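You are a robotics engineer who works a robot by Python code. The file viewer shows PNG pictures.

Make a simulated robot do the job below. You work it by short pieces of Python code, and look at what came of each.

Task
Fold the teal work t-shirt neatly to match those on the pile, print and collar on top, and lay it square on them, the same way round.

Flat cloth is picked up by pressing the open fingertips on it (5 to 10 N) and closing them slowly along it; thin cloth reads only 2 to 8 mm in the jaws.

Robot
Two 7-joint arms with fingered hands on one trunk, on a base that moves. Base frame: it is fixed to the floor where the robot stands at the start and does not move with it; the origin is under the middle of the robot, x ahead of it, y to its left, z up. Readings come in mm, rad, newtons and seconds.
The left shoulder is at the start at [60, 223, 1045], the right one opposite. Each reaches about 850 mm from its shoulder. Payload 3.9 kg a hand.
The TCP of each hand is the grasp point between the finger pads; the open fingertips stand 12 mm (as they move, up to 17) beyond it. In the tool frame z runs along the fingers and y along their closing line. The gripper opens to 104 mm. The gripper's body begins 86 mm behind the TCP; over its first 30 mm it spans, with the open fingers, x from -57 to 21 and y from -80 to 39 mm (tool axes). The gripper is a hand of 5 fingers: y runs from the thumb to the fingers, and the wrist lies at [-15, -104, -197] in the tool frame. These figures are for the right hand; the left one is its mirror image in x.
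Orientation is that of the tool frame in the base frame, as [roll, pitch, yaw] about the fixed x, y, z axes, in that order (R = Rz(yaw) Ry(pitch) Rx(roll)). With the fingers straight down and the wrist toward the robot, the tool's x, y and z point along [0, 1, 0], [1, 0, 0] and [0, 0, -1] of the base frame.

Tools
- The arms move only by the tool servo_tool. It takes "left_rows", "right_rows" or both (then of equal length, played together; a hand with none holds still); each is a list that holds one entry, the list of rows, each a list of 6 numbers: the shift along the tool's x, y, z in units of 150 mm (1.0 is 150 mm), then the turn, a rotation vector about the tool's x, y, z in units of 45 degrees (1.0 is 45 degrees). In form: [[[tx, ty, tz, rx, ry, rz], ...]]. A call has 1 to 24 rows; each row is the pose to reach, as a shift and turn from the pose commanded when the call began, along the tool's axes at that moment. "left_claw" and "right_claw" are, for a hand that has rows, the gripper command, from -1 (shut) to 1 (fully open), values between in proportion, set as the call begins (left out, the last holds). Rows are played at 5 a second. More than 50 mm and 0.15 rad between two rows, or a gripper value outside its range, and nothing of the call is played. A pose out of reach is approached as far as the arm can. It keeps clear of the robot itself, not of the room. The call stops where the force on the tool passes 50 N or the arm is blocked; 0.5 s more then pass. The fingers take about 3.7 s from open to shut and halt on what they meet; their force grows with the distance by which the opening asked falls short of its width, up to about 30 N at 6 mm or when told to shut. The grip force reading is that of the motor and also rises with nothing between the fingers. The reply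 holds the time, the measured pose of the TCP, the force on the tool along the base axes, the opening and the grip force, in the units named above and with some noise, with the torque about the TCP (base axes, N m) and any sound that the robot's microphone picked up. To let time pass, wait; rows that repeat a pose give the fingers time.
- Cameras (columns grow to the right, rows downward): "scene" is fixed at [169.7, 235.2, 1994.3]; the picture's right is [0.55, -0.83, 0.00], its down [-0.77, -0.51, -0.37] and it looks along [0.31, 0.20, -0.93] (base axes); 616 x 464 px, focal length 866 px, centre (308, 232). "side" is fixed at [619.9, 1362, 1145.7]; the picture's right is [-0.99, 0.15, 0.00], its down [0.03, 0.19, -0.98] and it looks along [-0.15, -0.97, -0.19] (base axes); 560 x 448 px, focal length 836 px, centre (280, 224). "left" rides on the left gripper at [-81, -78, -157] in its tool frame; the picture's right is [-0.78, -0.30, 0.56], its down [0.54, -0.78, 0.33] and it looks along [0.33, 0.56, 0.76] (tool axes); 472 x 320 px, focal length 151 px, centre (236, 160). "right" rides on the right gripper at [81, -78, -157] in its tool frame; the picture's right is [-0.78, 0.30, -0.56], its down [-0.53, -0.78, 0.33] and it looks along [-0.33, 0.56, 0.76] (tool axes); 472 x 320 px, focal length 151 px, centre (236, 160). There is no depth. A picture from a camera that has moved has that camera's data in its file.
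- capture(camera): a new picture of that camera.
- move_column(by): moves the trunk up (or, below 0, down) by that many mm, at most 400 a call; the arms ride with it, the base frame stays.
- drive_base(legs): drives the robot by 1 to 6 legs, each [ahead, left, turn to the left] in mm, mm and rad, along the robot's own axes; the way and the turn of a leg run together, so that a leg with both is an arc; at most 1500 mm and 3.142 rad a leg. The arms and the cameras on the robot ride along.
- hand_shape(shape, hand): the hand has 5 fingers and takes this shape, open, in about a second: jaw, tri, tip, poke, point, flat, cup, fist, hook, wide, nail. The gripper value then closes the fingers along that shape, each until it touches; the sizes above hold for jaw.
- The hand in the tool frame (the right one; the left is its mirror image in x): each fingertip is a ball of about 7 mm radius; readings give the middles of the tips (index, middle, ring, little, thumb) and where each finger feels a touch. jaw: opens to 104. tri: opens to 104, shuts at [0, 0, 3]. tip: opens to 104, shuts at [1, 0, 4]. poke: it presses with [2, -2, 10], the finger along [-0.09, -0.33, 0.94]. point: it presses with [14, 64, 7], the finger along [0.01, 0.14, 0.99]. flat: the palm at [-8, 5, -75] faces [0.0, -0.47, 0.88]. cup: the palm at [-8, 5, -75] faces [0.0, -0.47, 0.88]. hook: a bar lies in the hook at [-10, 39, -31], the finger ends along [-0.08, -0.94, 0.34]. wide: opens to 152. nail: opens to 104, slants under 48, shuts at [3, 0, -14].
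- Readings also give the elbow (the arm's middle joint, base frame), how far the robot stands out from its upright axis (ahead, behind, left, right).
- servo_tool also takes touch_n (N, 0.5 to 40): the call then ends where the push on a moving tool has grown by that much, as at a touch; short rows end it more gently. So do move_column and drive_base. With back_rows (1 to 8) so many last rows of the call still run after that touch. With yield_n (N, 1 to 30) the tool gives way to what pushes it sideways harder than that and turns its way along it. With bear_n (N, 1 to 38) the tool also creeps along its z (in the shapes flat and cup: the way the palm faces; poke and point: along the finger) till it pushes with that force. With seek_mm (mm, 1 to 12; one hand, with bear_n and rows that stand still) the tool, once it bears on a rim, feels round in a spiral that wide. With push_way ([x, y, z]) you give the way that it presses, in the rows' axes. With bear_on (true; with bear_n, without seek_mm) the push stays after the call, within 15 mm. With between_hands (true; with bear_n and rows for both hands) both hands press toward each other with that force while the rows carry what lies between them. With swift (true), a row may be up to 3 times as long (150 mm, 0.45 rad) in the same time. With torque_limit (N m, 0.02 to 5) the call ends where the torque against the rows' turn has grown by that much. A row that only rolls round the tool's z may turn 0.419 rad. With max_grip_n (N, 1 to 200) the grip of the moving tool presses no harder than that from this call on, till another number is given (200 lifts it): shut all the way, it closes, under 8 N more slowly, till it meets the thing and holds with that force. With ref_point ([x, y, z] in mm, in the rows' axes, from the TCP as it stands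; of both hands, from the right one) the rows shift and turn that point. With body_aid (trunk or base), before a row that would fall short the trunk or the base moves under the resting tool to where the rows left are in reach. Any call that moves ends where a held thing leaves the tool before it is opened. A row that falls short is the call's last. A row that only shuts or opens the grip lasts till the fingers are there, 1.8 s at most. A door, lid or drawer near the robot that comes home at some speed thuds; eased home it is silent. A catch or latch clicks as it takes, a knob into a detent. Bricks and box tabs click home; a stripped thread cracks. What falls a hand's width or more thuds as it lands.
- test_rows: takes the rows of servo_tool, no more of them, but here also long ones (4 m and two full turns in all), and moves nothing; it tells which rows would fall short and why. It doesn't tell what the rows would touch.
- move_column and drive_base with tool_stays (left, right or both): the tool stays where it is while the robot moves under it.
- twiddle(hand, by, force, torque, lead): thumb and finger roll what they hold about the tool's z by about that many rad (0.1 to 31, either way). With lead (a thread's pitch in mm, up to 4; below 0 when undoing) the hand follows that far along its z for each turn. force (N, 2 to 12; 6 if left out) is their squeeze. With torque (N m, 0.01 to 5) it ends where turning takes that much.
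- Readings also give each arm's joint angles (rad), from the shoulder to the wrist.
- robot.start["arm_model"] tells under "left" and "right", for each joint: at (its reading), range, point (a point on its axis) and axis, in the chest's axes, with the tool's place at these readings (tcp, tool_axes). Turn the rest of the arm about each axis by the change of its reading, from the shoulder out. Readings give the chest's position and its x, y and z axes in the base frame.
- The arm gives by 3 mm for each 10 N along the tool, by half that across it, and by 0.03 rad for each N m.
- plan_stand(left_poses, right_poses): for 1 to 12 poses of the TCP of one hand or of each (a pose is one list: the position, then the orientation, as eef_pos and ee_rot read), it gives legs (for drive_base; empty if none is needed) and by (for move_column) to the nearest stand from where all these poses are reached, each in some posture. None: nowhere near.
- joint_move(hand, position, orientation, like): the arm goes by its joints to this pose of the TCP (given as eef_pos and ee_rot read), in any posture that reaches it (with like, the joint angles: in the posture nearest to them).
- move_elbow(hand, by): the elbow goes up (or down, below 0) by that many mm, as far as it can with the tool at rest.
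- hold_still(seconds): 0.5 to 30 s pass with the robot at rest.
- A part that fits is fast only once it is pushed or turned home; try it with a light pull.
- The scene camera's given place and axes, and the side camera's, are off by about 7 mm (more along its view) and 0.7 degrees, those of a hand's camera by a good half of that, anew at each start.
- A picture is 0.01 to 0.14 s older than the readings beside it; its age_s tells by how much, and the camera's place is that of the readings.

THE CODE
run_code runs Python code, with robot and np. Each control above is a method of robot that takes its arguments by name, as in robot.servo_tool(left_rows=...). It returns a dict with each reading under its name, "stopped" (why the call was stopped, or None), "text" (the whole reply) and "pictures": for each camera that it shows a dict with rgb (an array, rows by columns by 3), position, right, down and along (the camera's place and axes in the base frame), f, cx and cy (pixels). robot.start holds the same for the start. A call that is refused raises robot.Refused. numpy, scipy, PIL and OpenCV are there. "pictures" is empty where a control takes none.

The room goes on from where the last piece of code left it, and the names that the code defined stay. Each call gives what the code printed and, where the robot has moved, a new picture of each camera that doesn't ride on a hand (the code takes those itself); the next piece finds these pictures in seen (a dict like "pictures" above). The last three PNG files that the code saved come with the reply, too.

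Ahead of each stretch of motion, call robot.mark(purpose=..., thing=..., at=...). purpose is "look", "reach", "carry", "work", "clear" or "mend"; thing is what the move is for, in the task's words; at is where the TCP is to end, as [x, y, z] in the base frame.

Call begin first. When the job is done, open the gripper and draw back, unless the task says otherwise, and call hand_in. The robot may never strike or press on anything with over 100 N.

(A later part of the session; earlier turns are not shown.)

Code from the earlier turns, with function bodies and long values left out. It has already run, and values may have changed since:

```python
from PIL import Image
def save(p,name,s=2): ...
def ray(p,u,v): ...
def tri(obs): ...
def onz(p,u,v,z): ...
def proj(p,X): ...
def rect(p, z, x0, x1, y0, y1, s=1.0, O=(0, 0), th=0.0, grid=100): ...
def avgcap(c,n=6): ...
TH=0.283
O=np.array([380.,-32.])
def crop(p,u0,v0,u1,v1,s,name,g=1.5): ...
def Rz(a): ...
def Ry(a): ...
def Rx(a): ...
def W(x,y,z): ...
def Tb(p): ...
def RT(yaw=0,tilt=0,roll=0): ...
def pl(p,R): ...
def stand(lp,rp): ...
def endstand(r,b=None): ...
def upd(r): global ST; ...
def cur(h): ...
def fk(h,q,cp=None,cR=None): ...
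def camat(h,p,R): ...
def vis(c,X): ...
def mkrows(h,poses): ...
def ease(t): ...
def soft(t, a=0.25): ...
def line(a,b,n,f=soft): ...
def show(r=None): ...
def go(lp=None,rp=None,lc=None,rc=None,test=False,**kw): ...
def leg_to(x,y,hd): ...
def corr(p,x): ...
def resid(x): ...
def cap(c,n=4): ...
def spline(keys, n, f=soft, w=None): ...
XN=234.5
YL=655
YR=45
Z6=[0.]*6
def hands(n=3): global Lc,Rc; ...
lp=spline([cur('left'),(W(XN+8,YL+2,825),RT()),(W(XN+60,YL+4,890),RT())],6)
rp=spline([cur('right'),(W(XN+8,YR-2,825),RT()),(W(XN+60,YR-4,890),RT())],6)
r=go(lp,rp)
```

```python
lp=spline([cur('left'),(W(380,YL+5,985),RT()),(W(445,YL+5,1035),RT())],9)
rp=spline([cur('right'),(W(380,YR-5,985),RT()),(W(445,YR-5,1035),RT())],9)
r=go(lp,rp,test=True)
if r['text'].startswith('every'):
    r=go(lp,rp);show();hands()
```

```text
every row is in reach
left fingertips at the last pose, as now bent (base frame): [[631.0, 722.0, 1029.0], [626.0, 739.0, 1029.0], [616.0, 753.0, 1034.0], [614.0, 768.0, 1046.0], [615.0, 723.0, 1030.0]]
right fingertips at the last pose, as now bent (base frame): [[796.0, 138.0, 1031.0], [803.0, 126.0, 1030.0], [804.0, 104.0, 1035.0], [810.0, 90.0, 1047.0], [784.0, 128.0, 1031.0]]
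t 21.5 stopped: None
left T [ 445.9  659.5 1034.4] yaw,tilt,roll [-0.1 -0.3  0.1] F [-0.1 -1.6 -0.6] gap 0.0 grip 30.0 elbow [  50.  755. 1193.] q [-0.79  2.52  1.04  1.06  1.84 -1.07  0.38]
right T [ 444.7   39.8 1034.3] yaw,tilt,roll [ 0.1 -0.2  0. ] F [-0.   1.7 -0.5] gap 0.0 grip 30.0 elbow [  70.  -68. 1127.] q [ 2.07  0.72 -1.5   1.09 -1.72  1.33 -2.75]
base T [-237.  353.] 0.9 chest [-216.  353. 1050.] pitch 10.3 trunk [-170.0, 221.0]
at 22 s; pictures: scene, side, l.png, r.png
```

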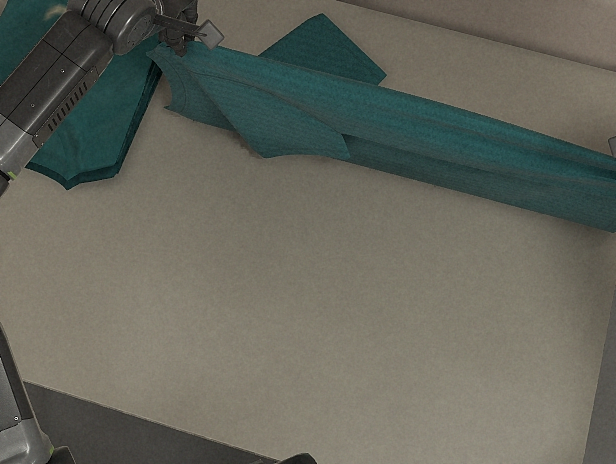

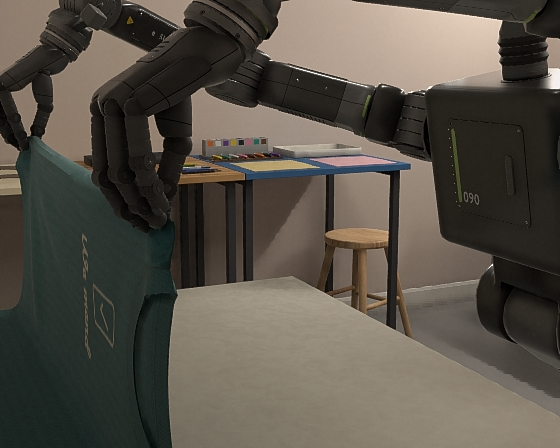

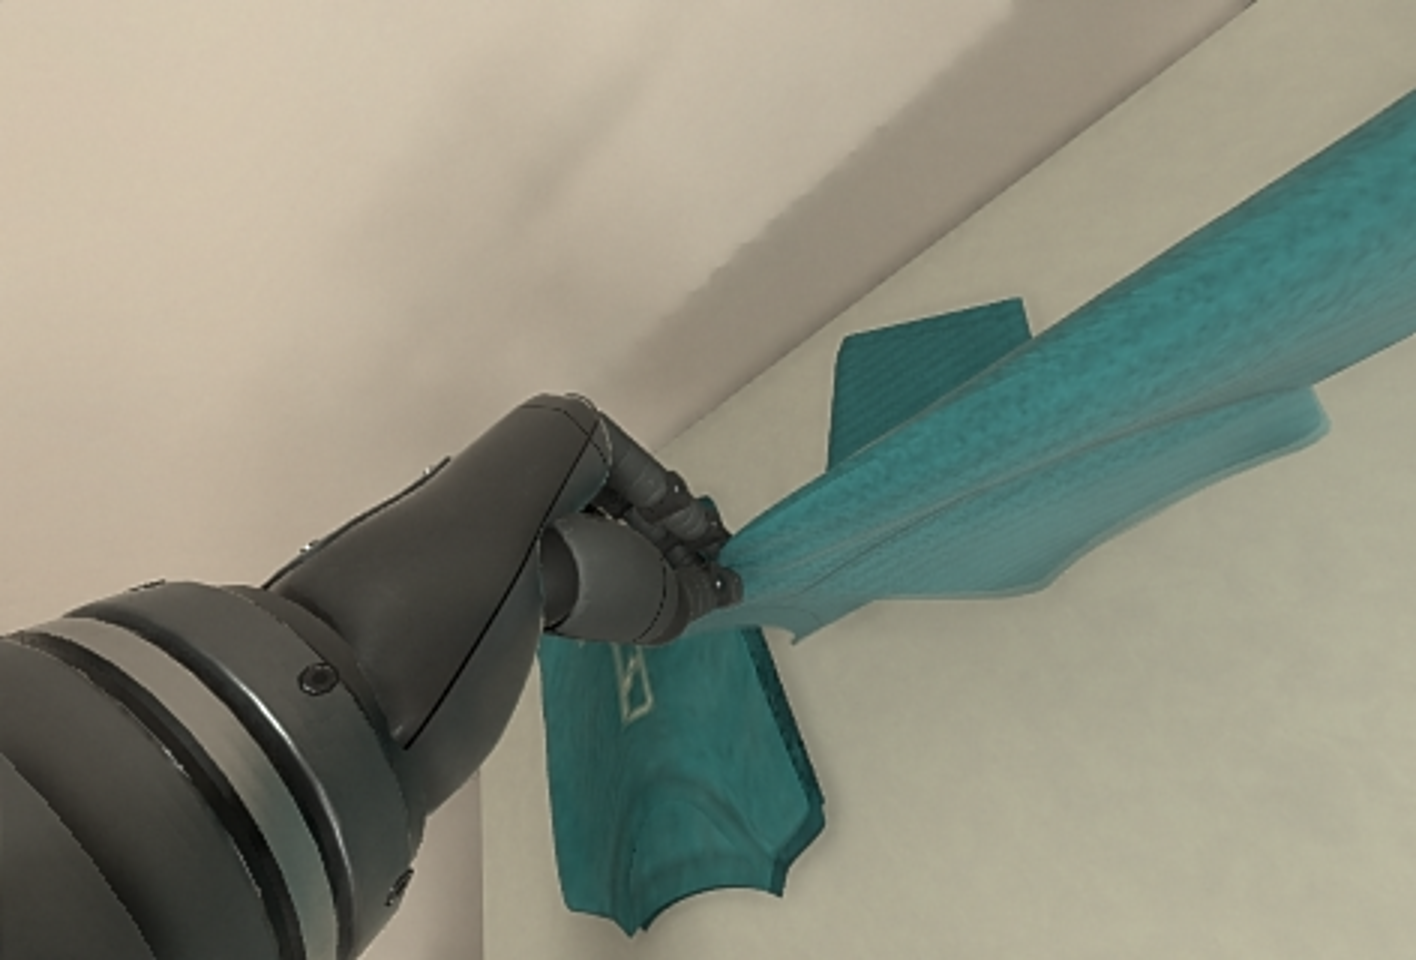

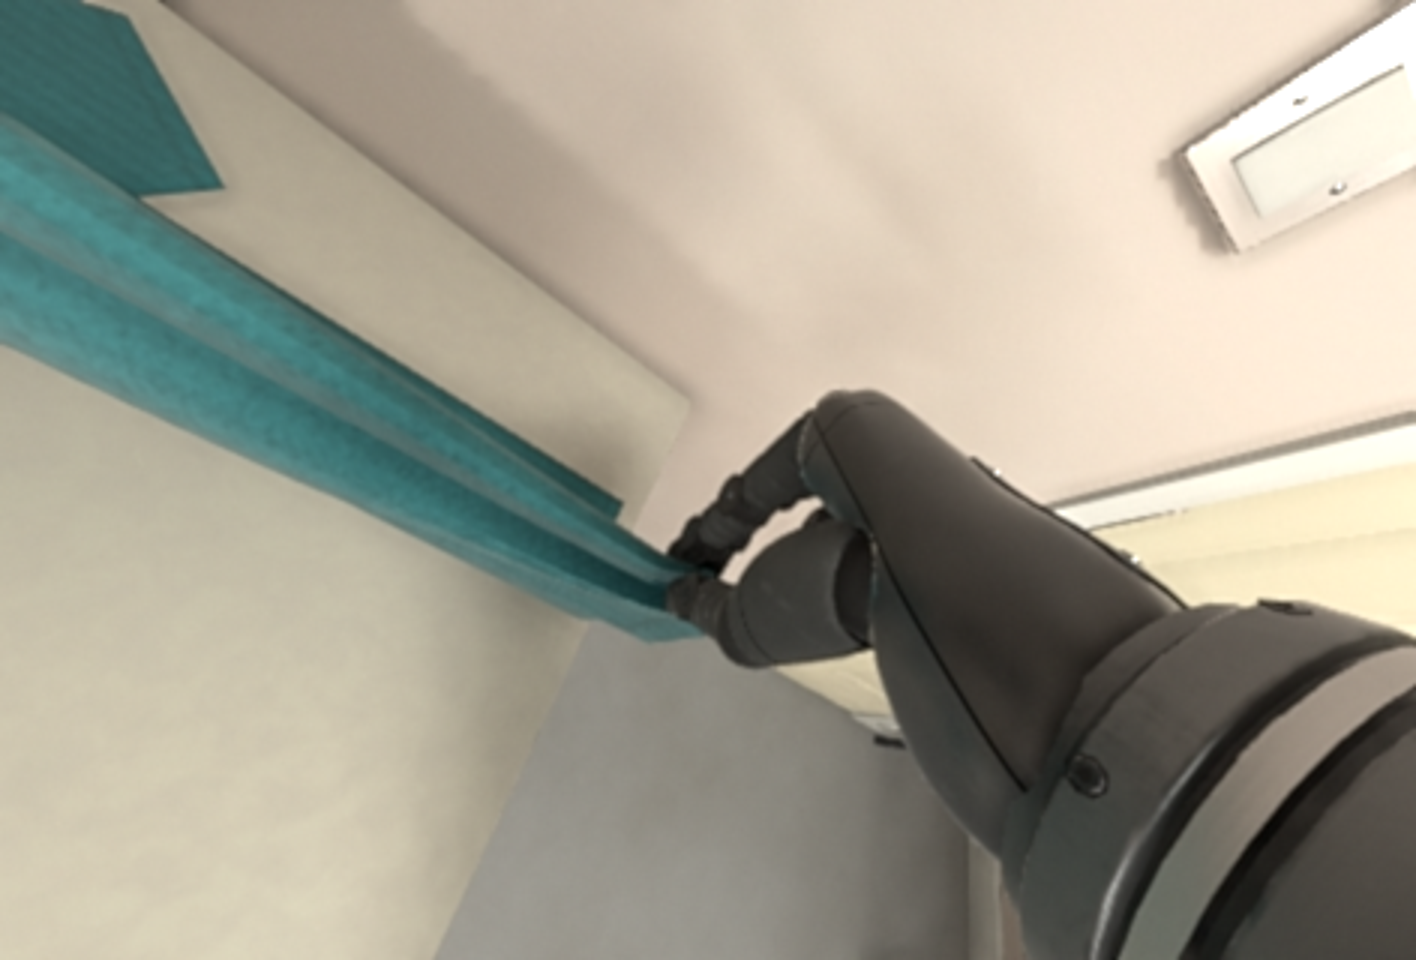

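```python
Sc=cap('scene');Dc=cap('side')
def t3(*o):
    x,e=tri(list(o));return Tb(x).round(),e
print('tip',t3((Sc,265,157.5),(Lc,1047/3,590/3)))
print('cuff low',t3((Sc,350,160),(Lc,1330/3,430/3)))
print('armpit',t3((Sc,342,134),(Lc,1308/3,386/3)))
print('collar far',t3((Sc,167,107),(Lc,795/3,644/3)))
crop(Sc,130,0,616,250,3,'a.png',1.9)
crop(Dc,0,100,260,448,3,'b.png',2.2)
```

```text
tip (array([408., 545., 834.]), [1.1, 1.1])
cuff low (array([415., 418., 887.]), [1.0, 1.0])
armpit (array([426., 435., 936.]), [1.4, 1.4])
collar far (array([443., 712., 842.]), [0.7, 0.7])
at 23 s; pictures: a.png, b.png
```

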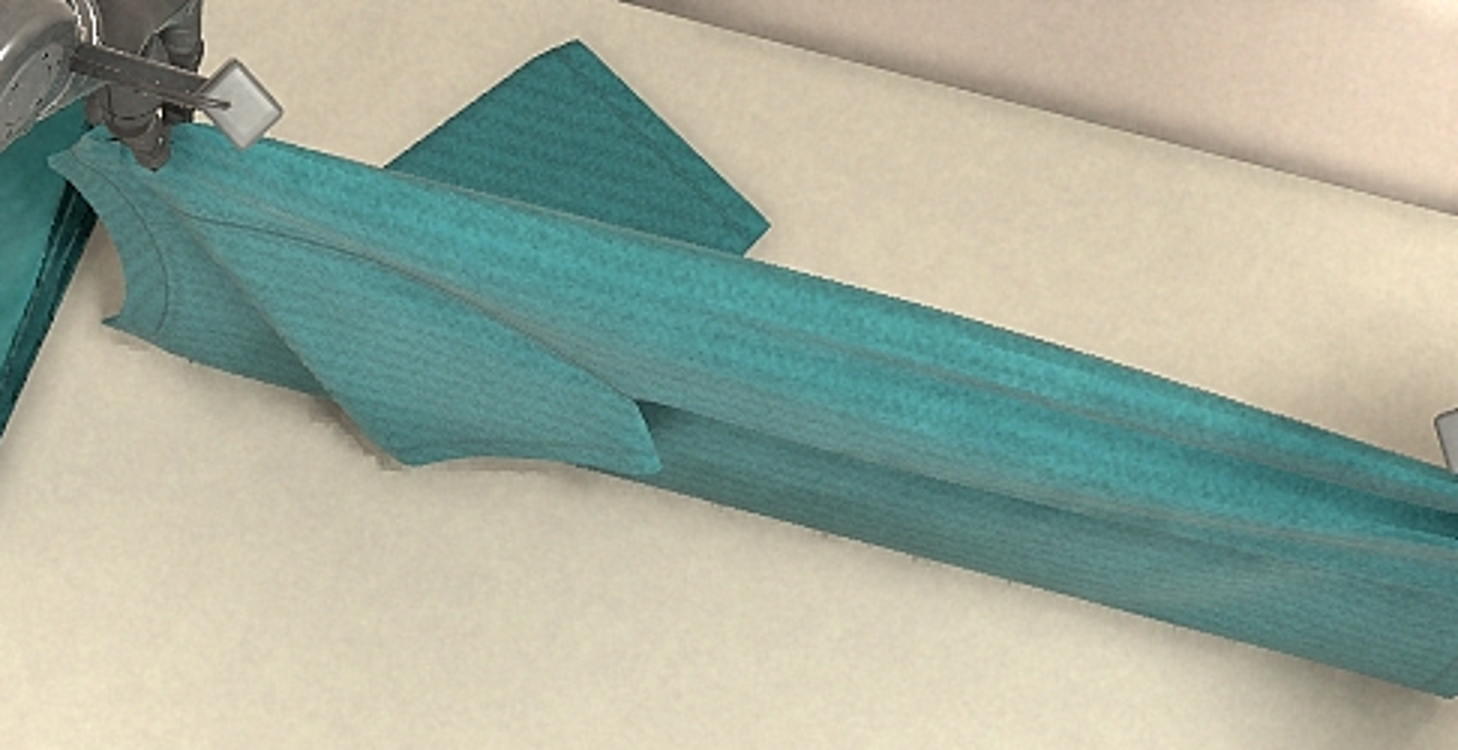

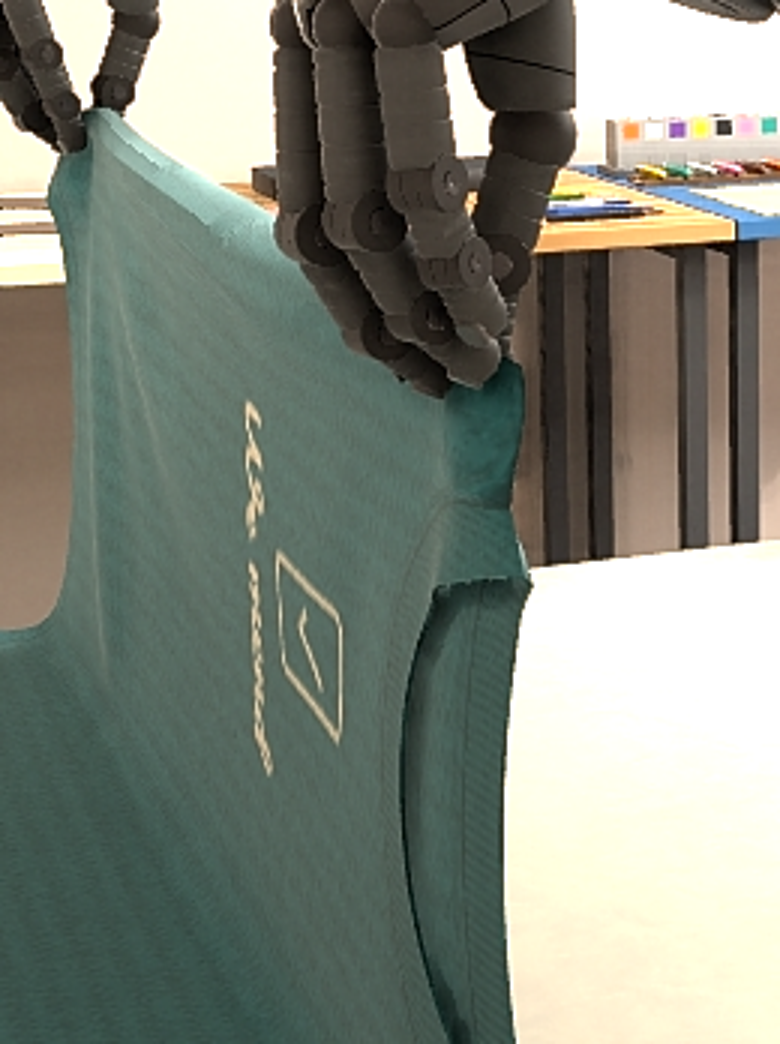

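```python
K=[(443,1000,8),(415,978,16),(365,952,25),(310,915,30),(262,880,30),(215,848,30),(180,820,30),(163,806,30)]
lp=spline([cur('left')]+[(W(x,YL+5,z),RT(0,t)) for x,z,t in K],22,f=lambda t:soft(t,.15))
rp=spline([cur('right')]+[(W(x,YR-5,z),RT(0,t)) for x,z,t in K],22,f=lambda t:soft(t,.15))
r=go(lp,rp,test=True)
if r['text'].startswith('every'):
    robot.mark(purpose='work',thing='teal work t-shirt, fold the near side under',at=[float(v) for v in lp[-1][0]])
    r=go(lp[:11],rp[:11]);show();hands()
    Sc=cap('scene');crop(Sc,130,0,616,400,3,'a.png',1.9)
```

```text
left hand would fall short: row 19, 20, 21, 22 (row 19: joint 4 at its end (1 is at the shoulder); short by 18.0 mm and 0.0 rad; the last pose is in reach with the trunk moved by 50.0 mm; with body_aid the robot looks for a place from which the rows are in reach)
right hand would fall short: row 19, 20, 21, 22 (row 19: joint 4, 5 at its end (1 is at the shoulder); short by 20.0 mm and 0.0 rad; the last pose is in reach with the trunk moved by 50.0 mm; with body_aid the robot looks for a place from which the rows are in reach)
left fingertips at the last pose, as now bent (base frame): [[361.0, 643.0, 803.0], [356.0, 660.0, 803.0], [345.0, 674.0, 805.0], [337.0, 687.0, 817.0], [347.0, 645.0, 797.0]]
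right fingertips at the last pose, as now bent (base frame): [[527.0, 60.0, 803.0], [534.0, 48.0, 804.0], [533.0, 26.0, 806.0], [534.0, 10.0, 817.0], [518.0, 50.0, 796.0]]
at 23 s; pictures: scene, side
```

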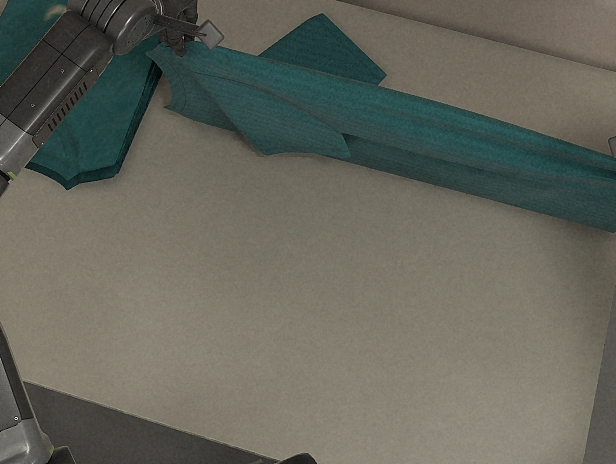

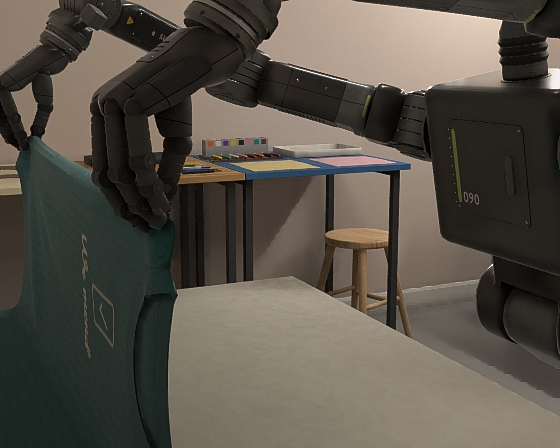

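```python
K=[(443,1000,6,0),(415,978,13,1),(365,952,20,3),(310,915,25,6),(262,880,26,9),(217,848,26,12),(185,820,26,14),(168,806,26,14)]
lp=spline([cur('left')]+[(W(x,YL+5,z),RT(0,t,-ro)) for x,z,t,ro in K],22,f=lambda t:soft(t,.15))
rp=spline([cur('right')]+[(W(x,YR-5,z),RT(0,t,ro)) for x,z,t,ro in K],22,f=lambda t:soft(t,.15))
r=go(lp,rp,test=True)
if r['text'].startswith('every'):
    robot.mark(purpose='work',thing='teal work t-shirt, fold the near side under',at=[float(v) for v in lp[-1][0]])
    r=go(lp[:11],rp[:11]);show();hands()
    Sc=cap('scene');crop(Sc,130,0,616,400,3,'a.png',1.9)
```

```text
every row is in reach
left fingertips at the last pose, as now bent (base frame): [[366.0, 643.0, 804.0], [363.0, 661.0, 800.0], [353.0, 675.0, 799.0], [347.0, 692.0, 807.0], [351.0, 645.0, 797.0]]
right fingertips at the last pose, as now bent (base frame): [[531.0, 62.0, 805.0], [539.0, 51.0, 802.0], [541.0, 29.0, 800.0], [544.0, 12.0, 808.0], [522.0, 53.0, 797.0]]
t 25.5 stopped: None
left T [318.7 660.5 920.1] yaw,tilt,roll [ 0.2 24.4 -5.4] F [ 0.2 -1.6 -0.4] gap 0.0 grip 30.1 elbow [ -87.  886. 1103.] q [-0.75  1.88  0.87  2.11  0.69 -0.72  1.33]
right T [318.1  40.7 920.8] yaw,tilt,roll [-0.  24.3  5.4] F [-0.1  1.2 -0.4] gap 0.0 grip 29.6 elbow [ -92. -186. 1050.] q [ 1.8   1.38 -1.6   2.12 -2.38  0.83 -2.04]
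base T [-237.  353.] 0.9 chest [-219.  353. 1052.] pitch 10.1 trunk [-170.0, 221.0]
at 27 s; pictures: scene, side, l.png, r.png, a.png
```

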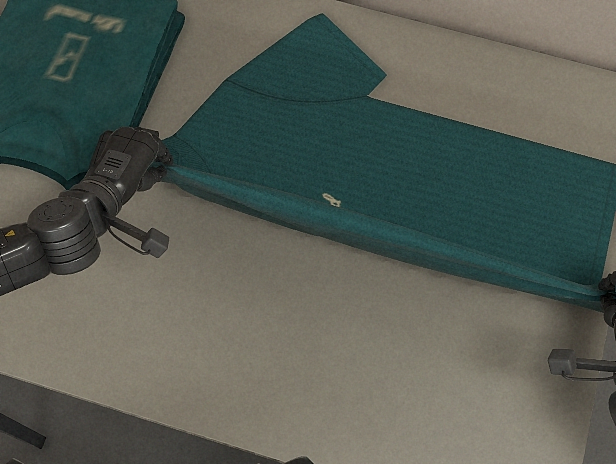

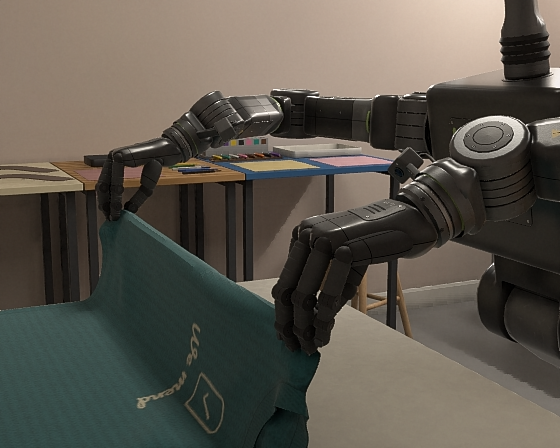

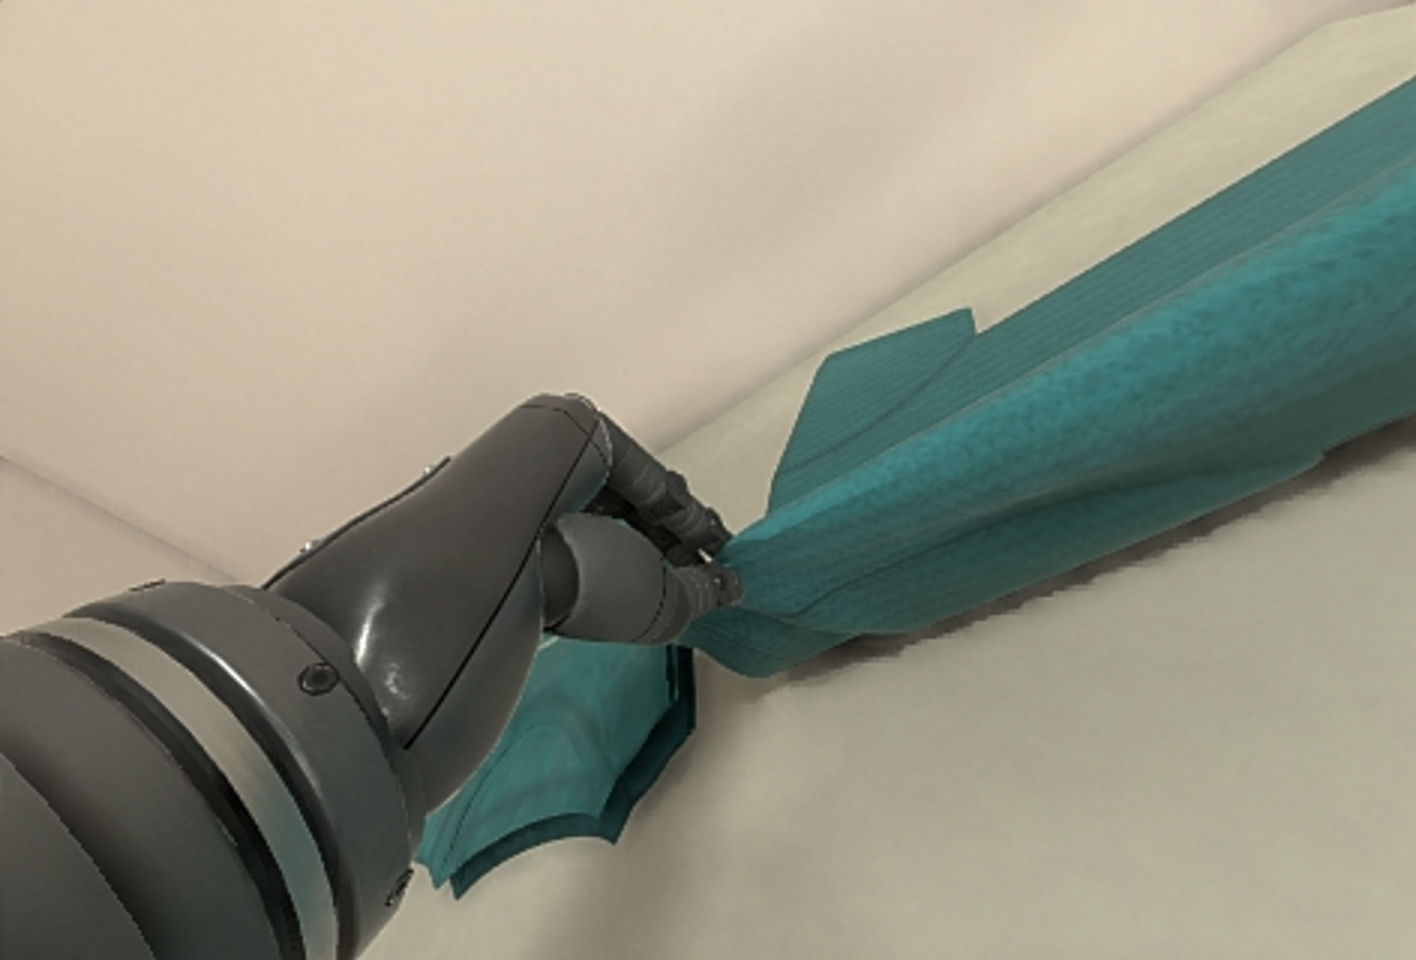

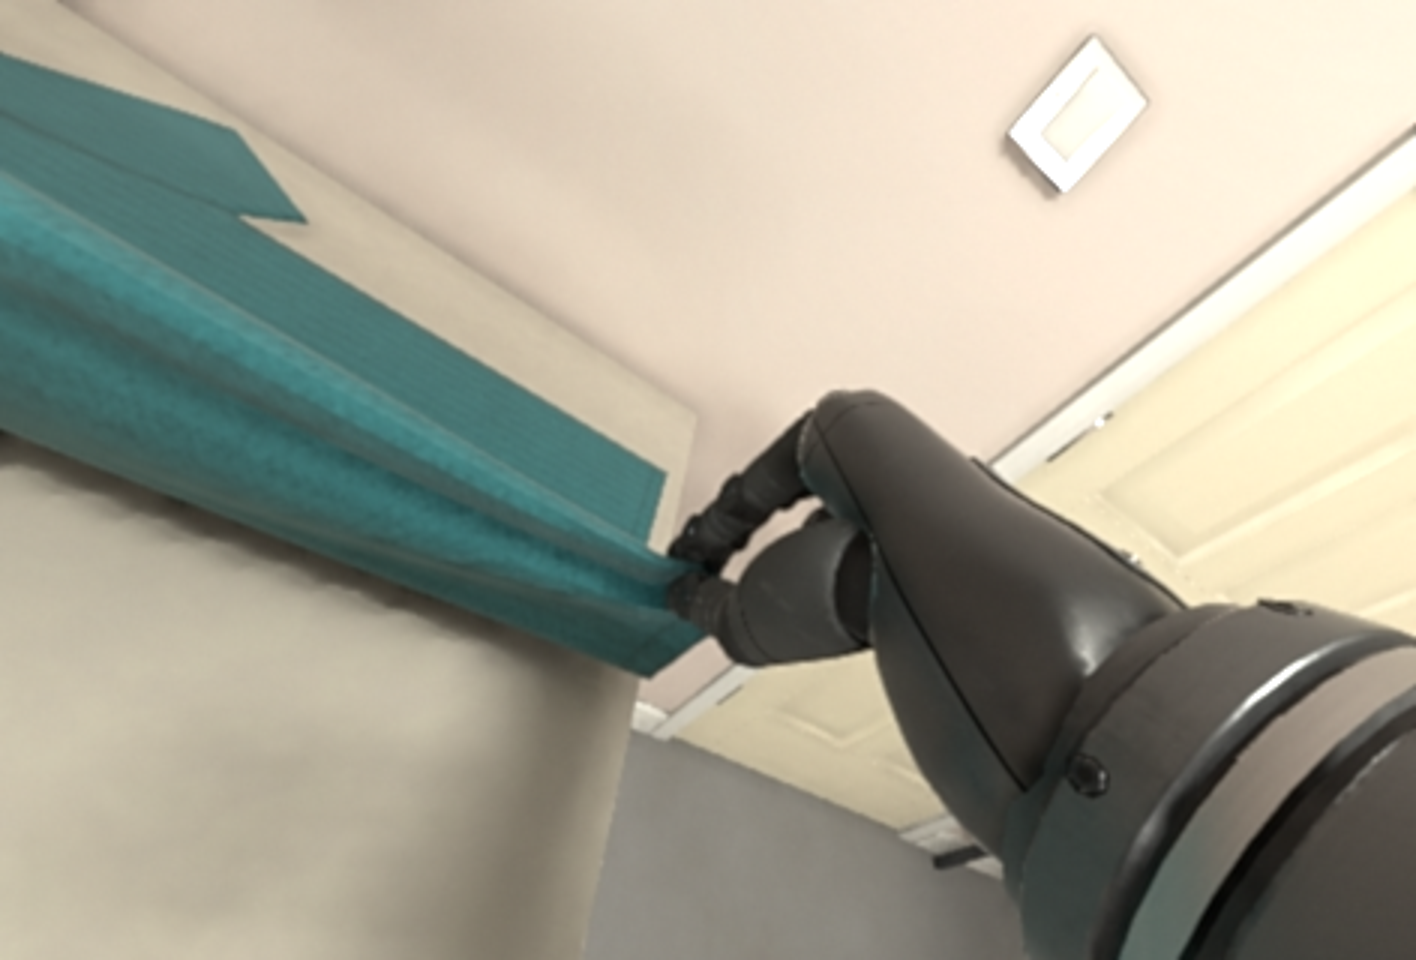

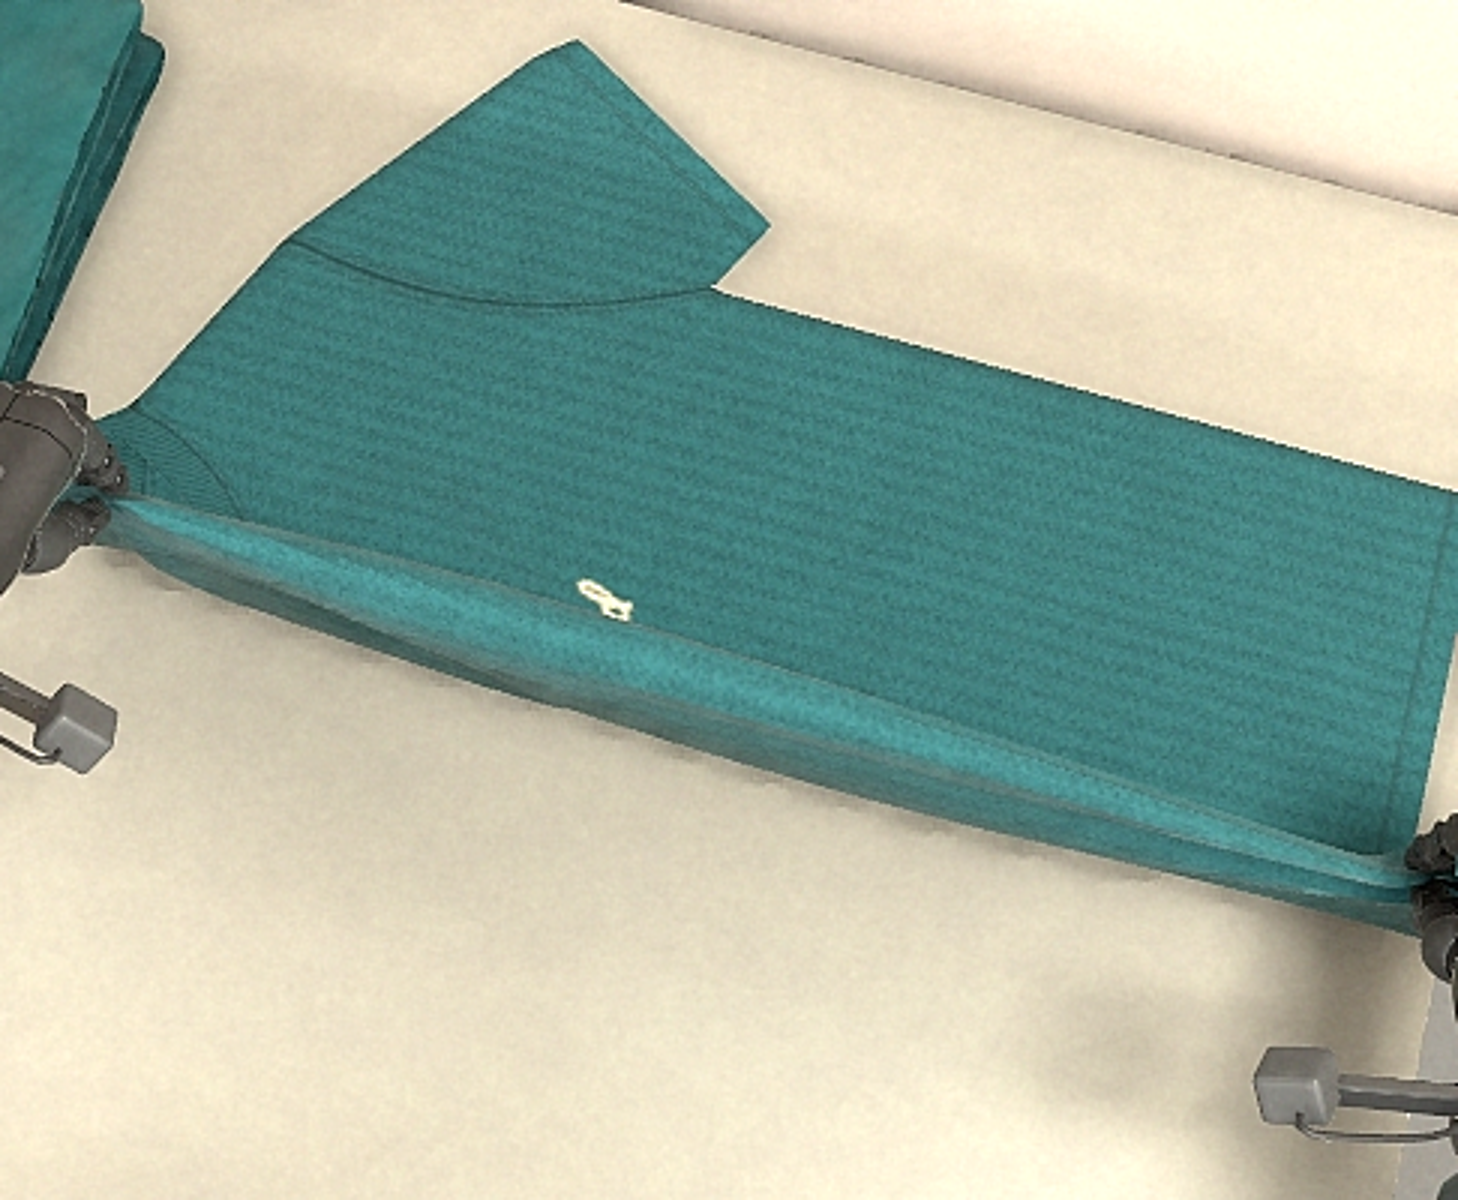

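```python
r=go(lp[11:],rp[11:]);show();hands()
def top(name='a.png',z=785,x0=0,x1=720,y0=-40,y1=840,s=1.6):
    global Sc
    Sc=cap('scene');Image.fromarray(rect(Sc,z,x0,x1,y0,y1,s=s,O=O,th=TH,grid=50)).save(name)
top()
```

```text
t 29.9 stopped: None
left T [169.  659.3 806.6] yaw,tilt,roll [  0.1  26.  -13.9] F [-0.  -1.1 -0.1] gap 0.0 grip 29.5 elbow [-252.  891.  981.] q [-0.82  1.26  0.57  2.44  0.23 -0.53  1.27]
right T [169.   39.6 806.1] yaw,tilt,roll [ 0.2 26.3 13.9] F [-0.2  0.8  0.4] gap 0.0 grip 29.9 elbow [-262. -179.  976.] q [ 2.27  1.95 -2.49  2.43 -2.85  0.49 -1.96]
base T [-237.  353.] 0.9 chest [-220.  353. 1051.] pitch 10.0 trunk [-170.0, 221.0]
at 30 s; pictures: scene, side, l.png, r.png, a.png
```

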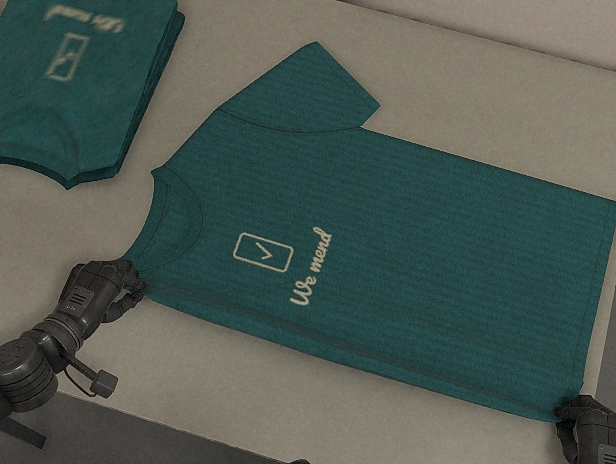

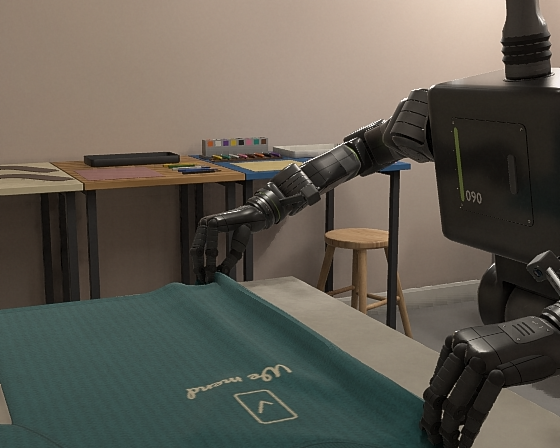

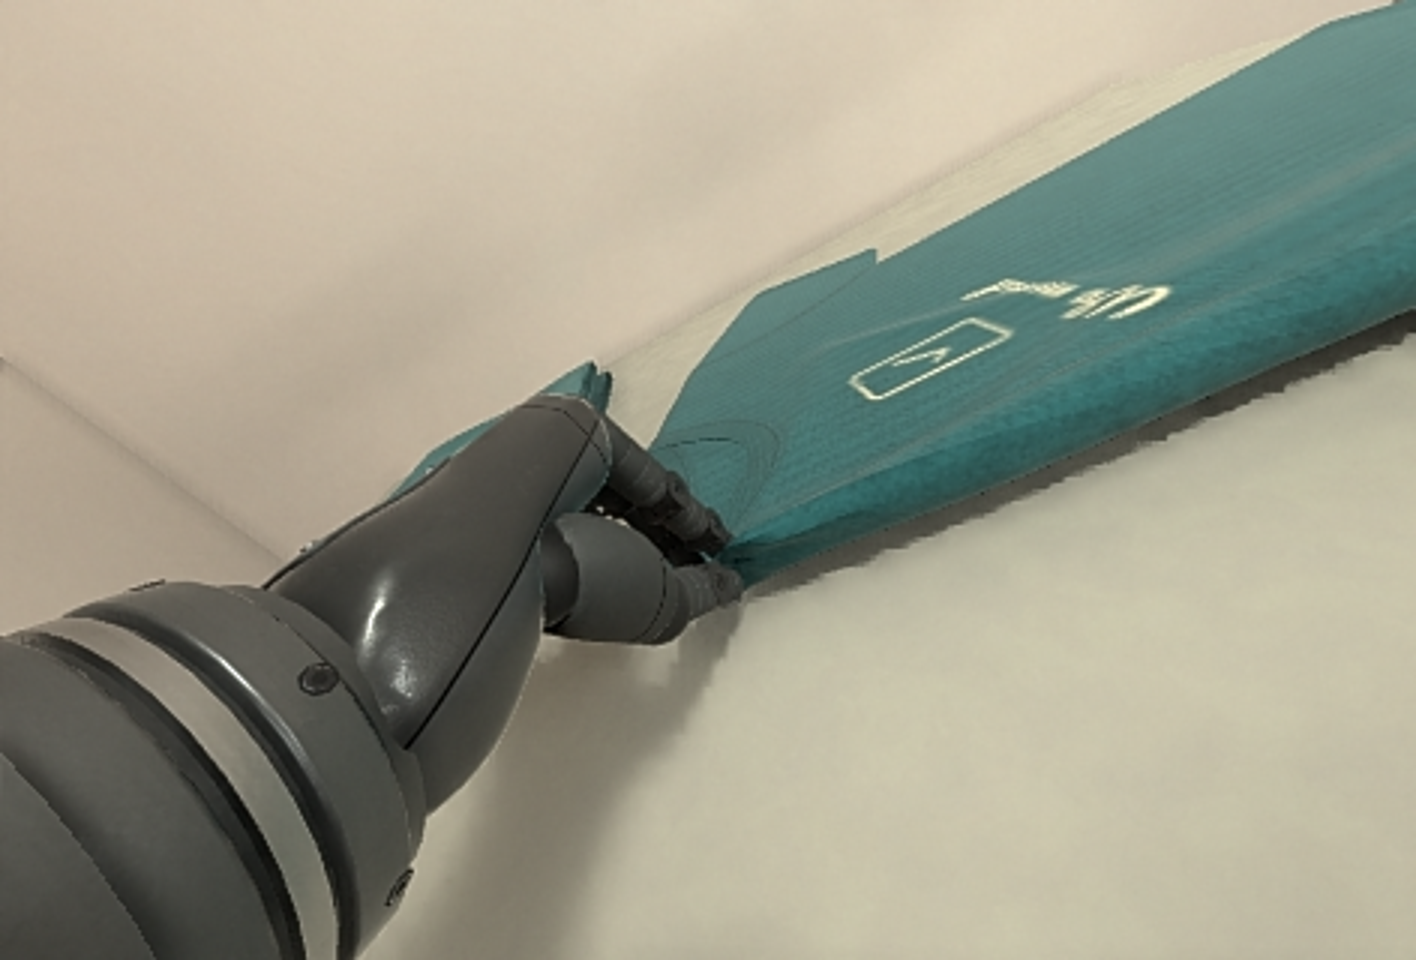

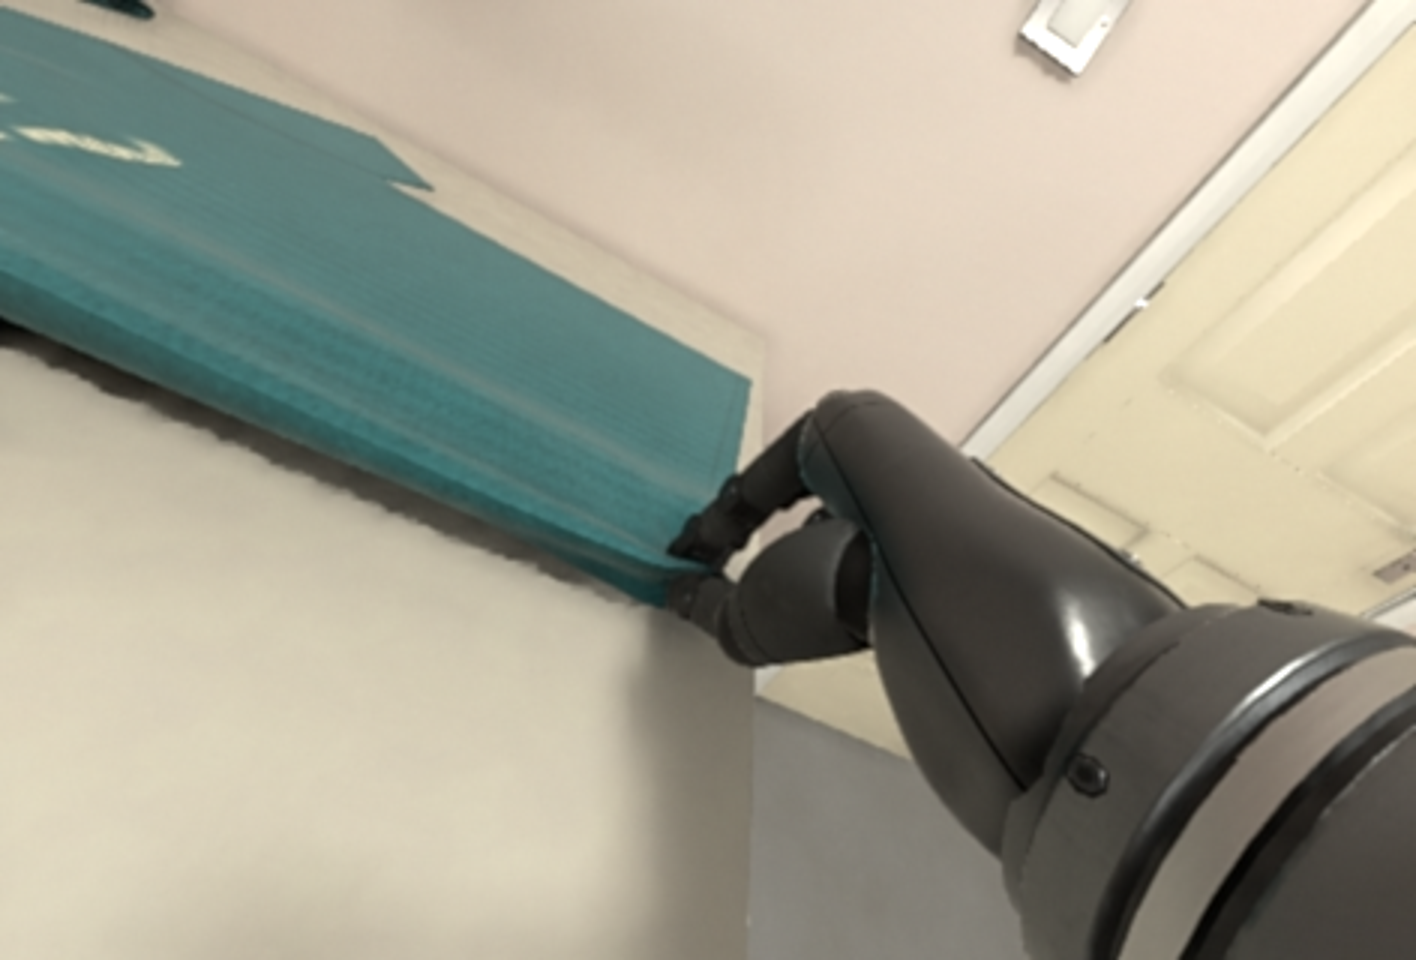

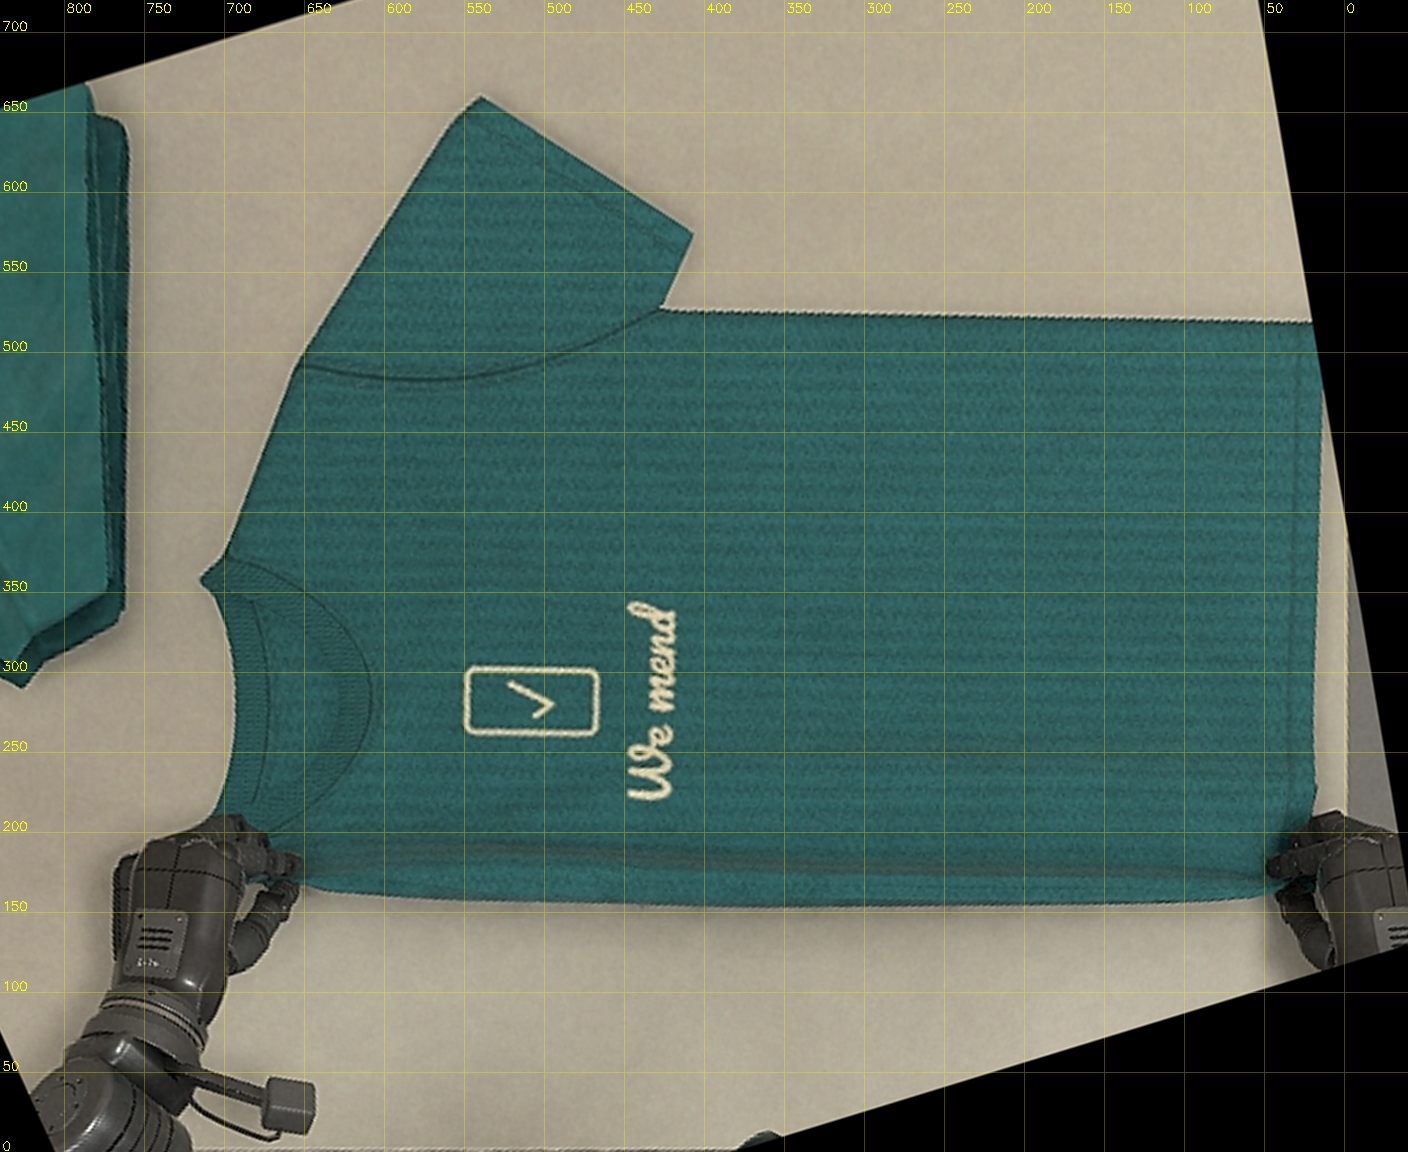

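```python
robot.mark(purpose='clear',thing='teal work t-shirt',at=[float(v) for v in W(160,YL+8,870)])
pL,RL=cur('left');pR,RR_=cur('right')
up=lambda x,y,z: Rz(TH)@np.array([x,y,z],float)
lp=[(pL,RL)]*2+[(pL+up(0,0,1.5),RL),(pL+up(0,0,3),RL)]+spline([(pL+up(0,0,3),RL),(pL+up(-6,4,28),RL),(W(175,YL+8,875),RT(0,15,-8))],6)
rp=[(pR,RR_)]*2+[(pR+up(0,0,1.5),RR_),(pR+up(0,0,3),RR_)]+spline([(pR+up(0,0,3),RR_),(pR+up(-6,-4,28),RR_),(W(175,YR-8,875),RT(0,15,8))],6)
r=go(lp,rp,test=True)
if r['text'].startswith('every'):
    r=go(lp,rp,lc=-0.4,rc=-0.4);show();hands();top()
```

```text
every row is in reach
left fingertips at the last pose, as now bent (base frame): [[371.0, 649.0, 872.0], [366.0, 666.0, 870.0], [355.0, 681.0, 871.0], [350.0, 696.0, 881.0], [354.0, 651.0, 868.0]]
right fingertips at the last pose, as now bent (base frame): [[539.0, 61.0, 873.0], [546.0, 49.0, 870.0], [546.0, 26.0, 871.0], [550.0, 10.0, 881.0], [528.0, 50.0, 869.0]]
t 32.9 stopped: None
left T [174.8 663.6 874.9] yaw,tilt,roll [-0.1 14.9 -8.2] F [ 0.  -0.2 -0.4] gap 32.2 grip 0.1 elbow [-206.  902. 1015.] q [-0.76  1.42  0.94  2.48  0.9  -0.93  0.99]
right T [175.8  36.8 874.5] yaw,tilt,roll [-0.1 14.7  8.2] F [-0.2 -0.5  0.1] gap 31.7 grip 0.0 elbow [-211. -195. 1023.] q [ 2.11  1.76 -1.94  2.48 -2.23  0.9  -2.16]
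base T [-237.  353.] 0.9 chest [-219.  353. 1051.] pitch 10.1 trunk [-170.0, 221.0]
at 33 s; pictures: scene, side, l.png, r.png, a.png
```

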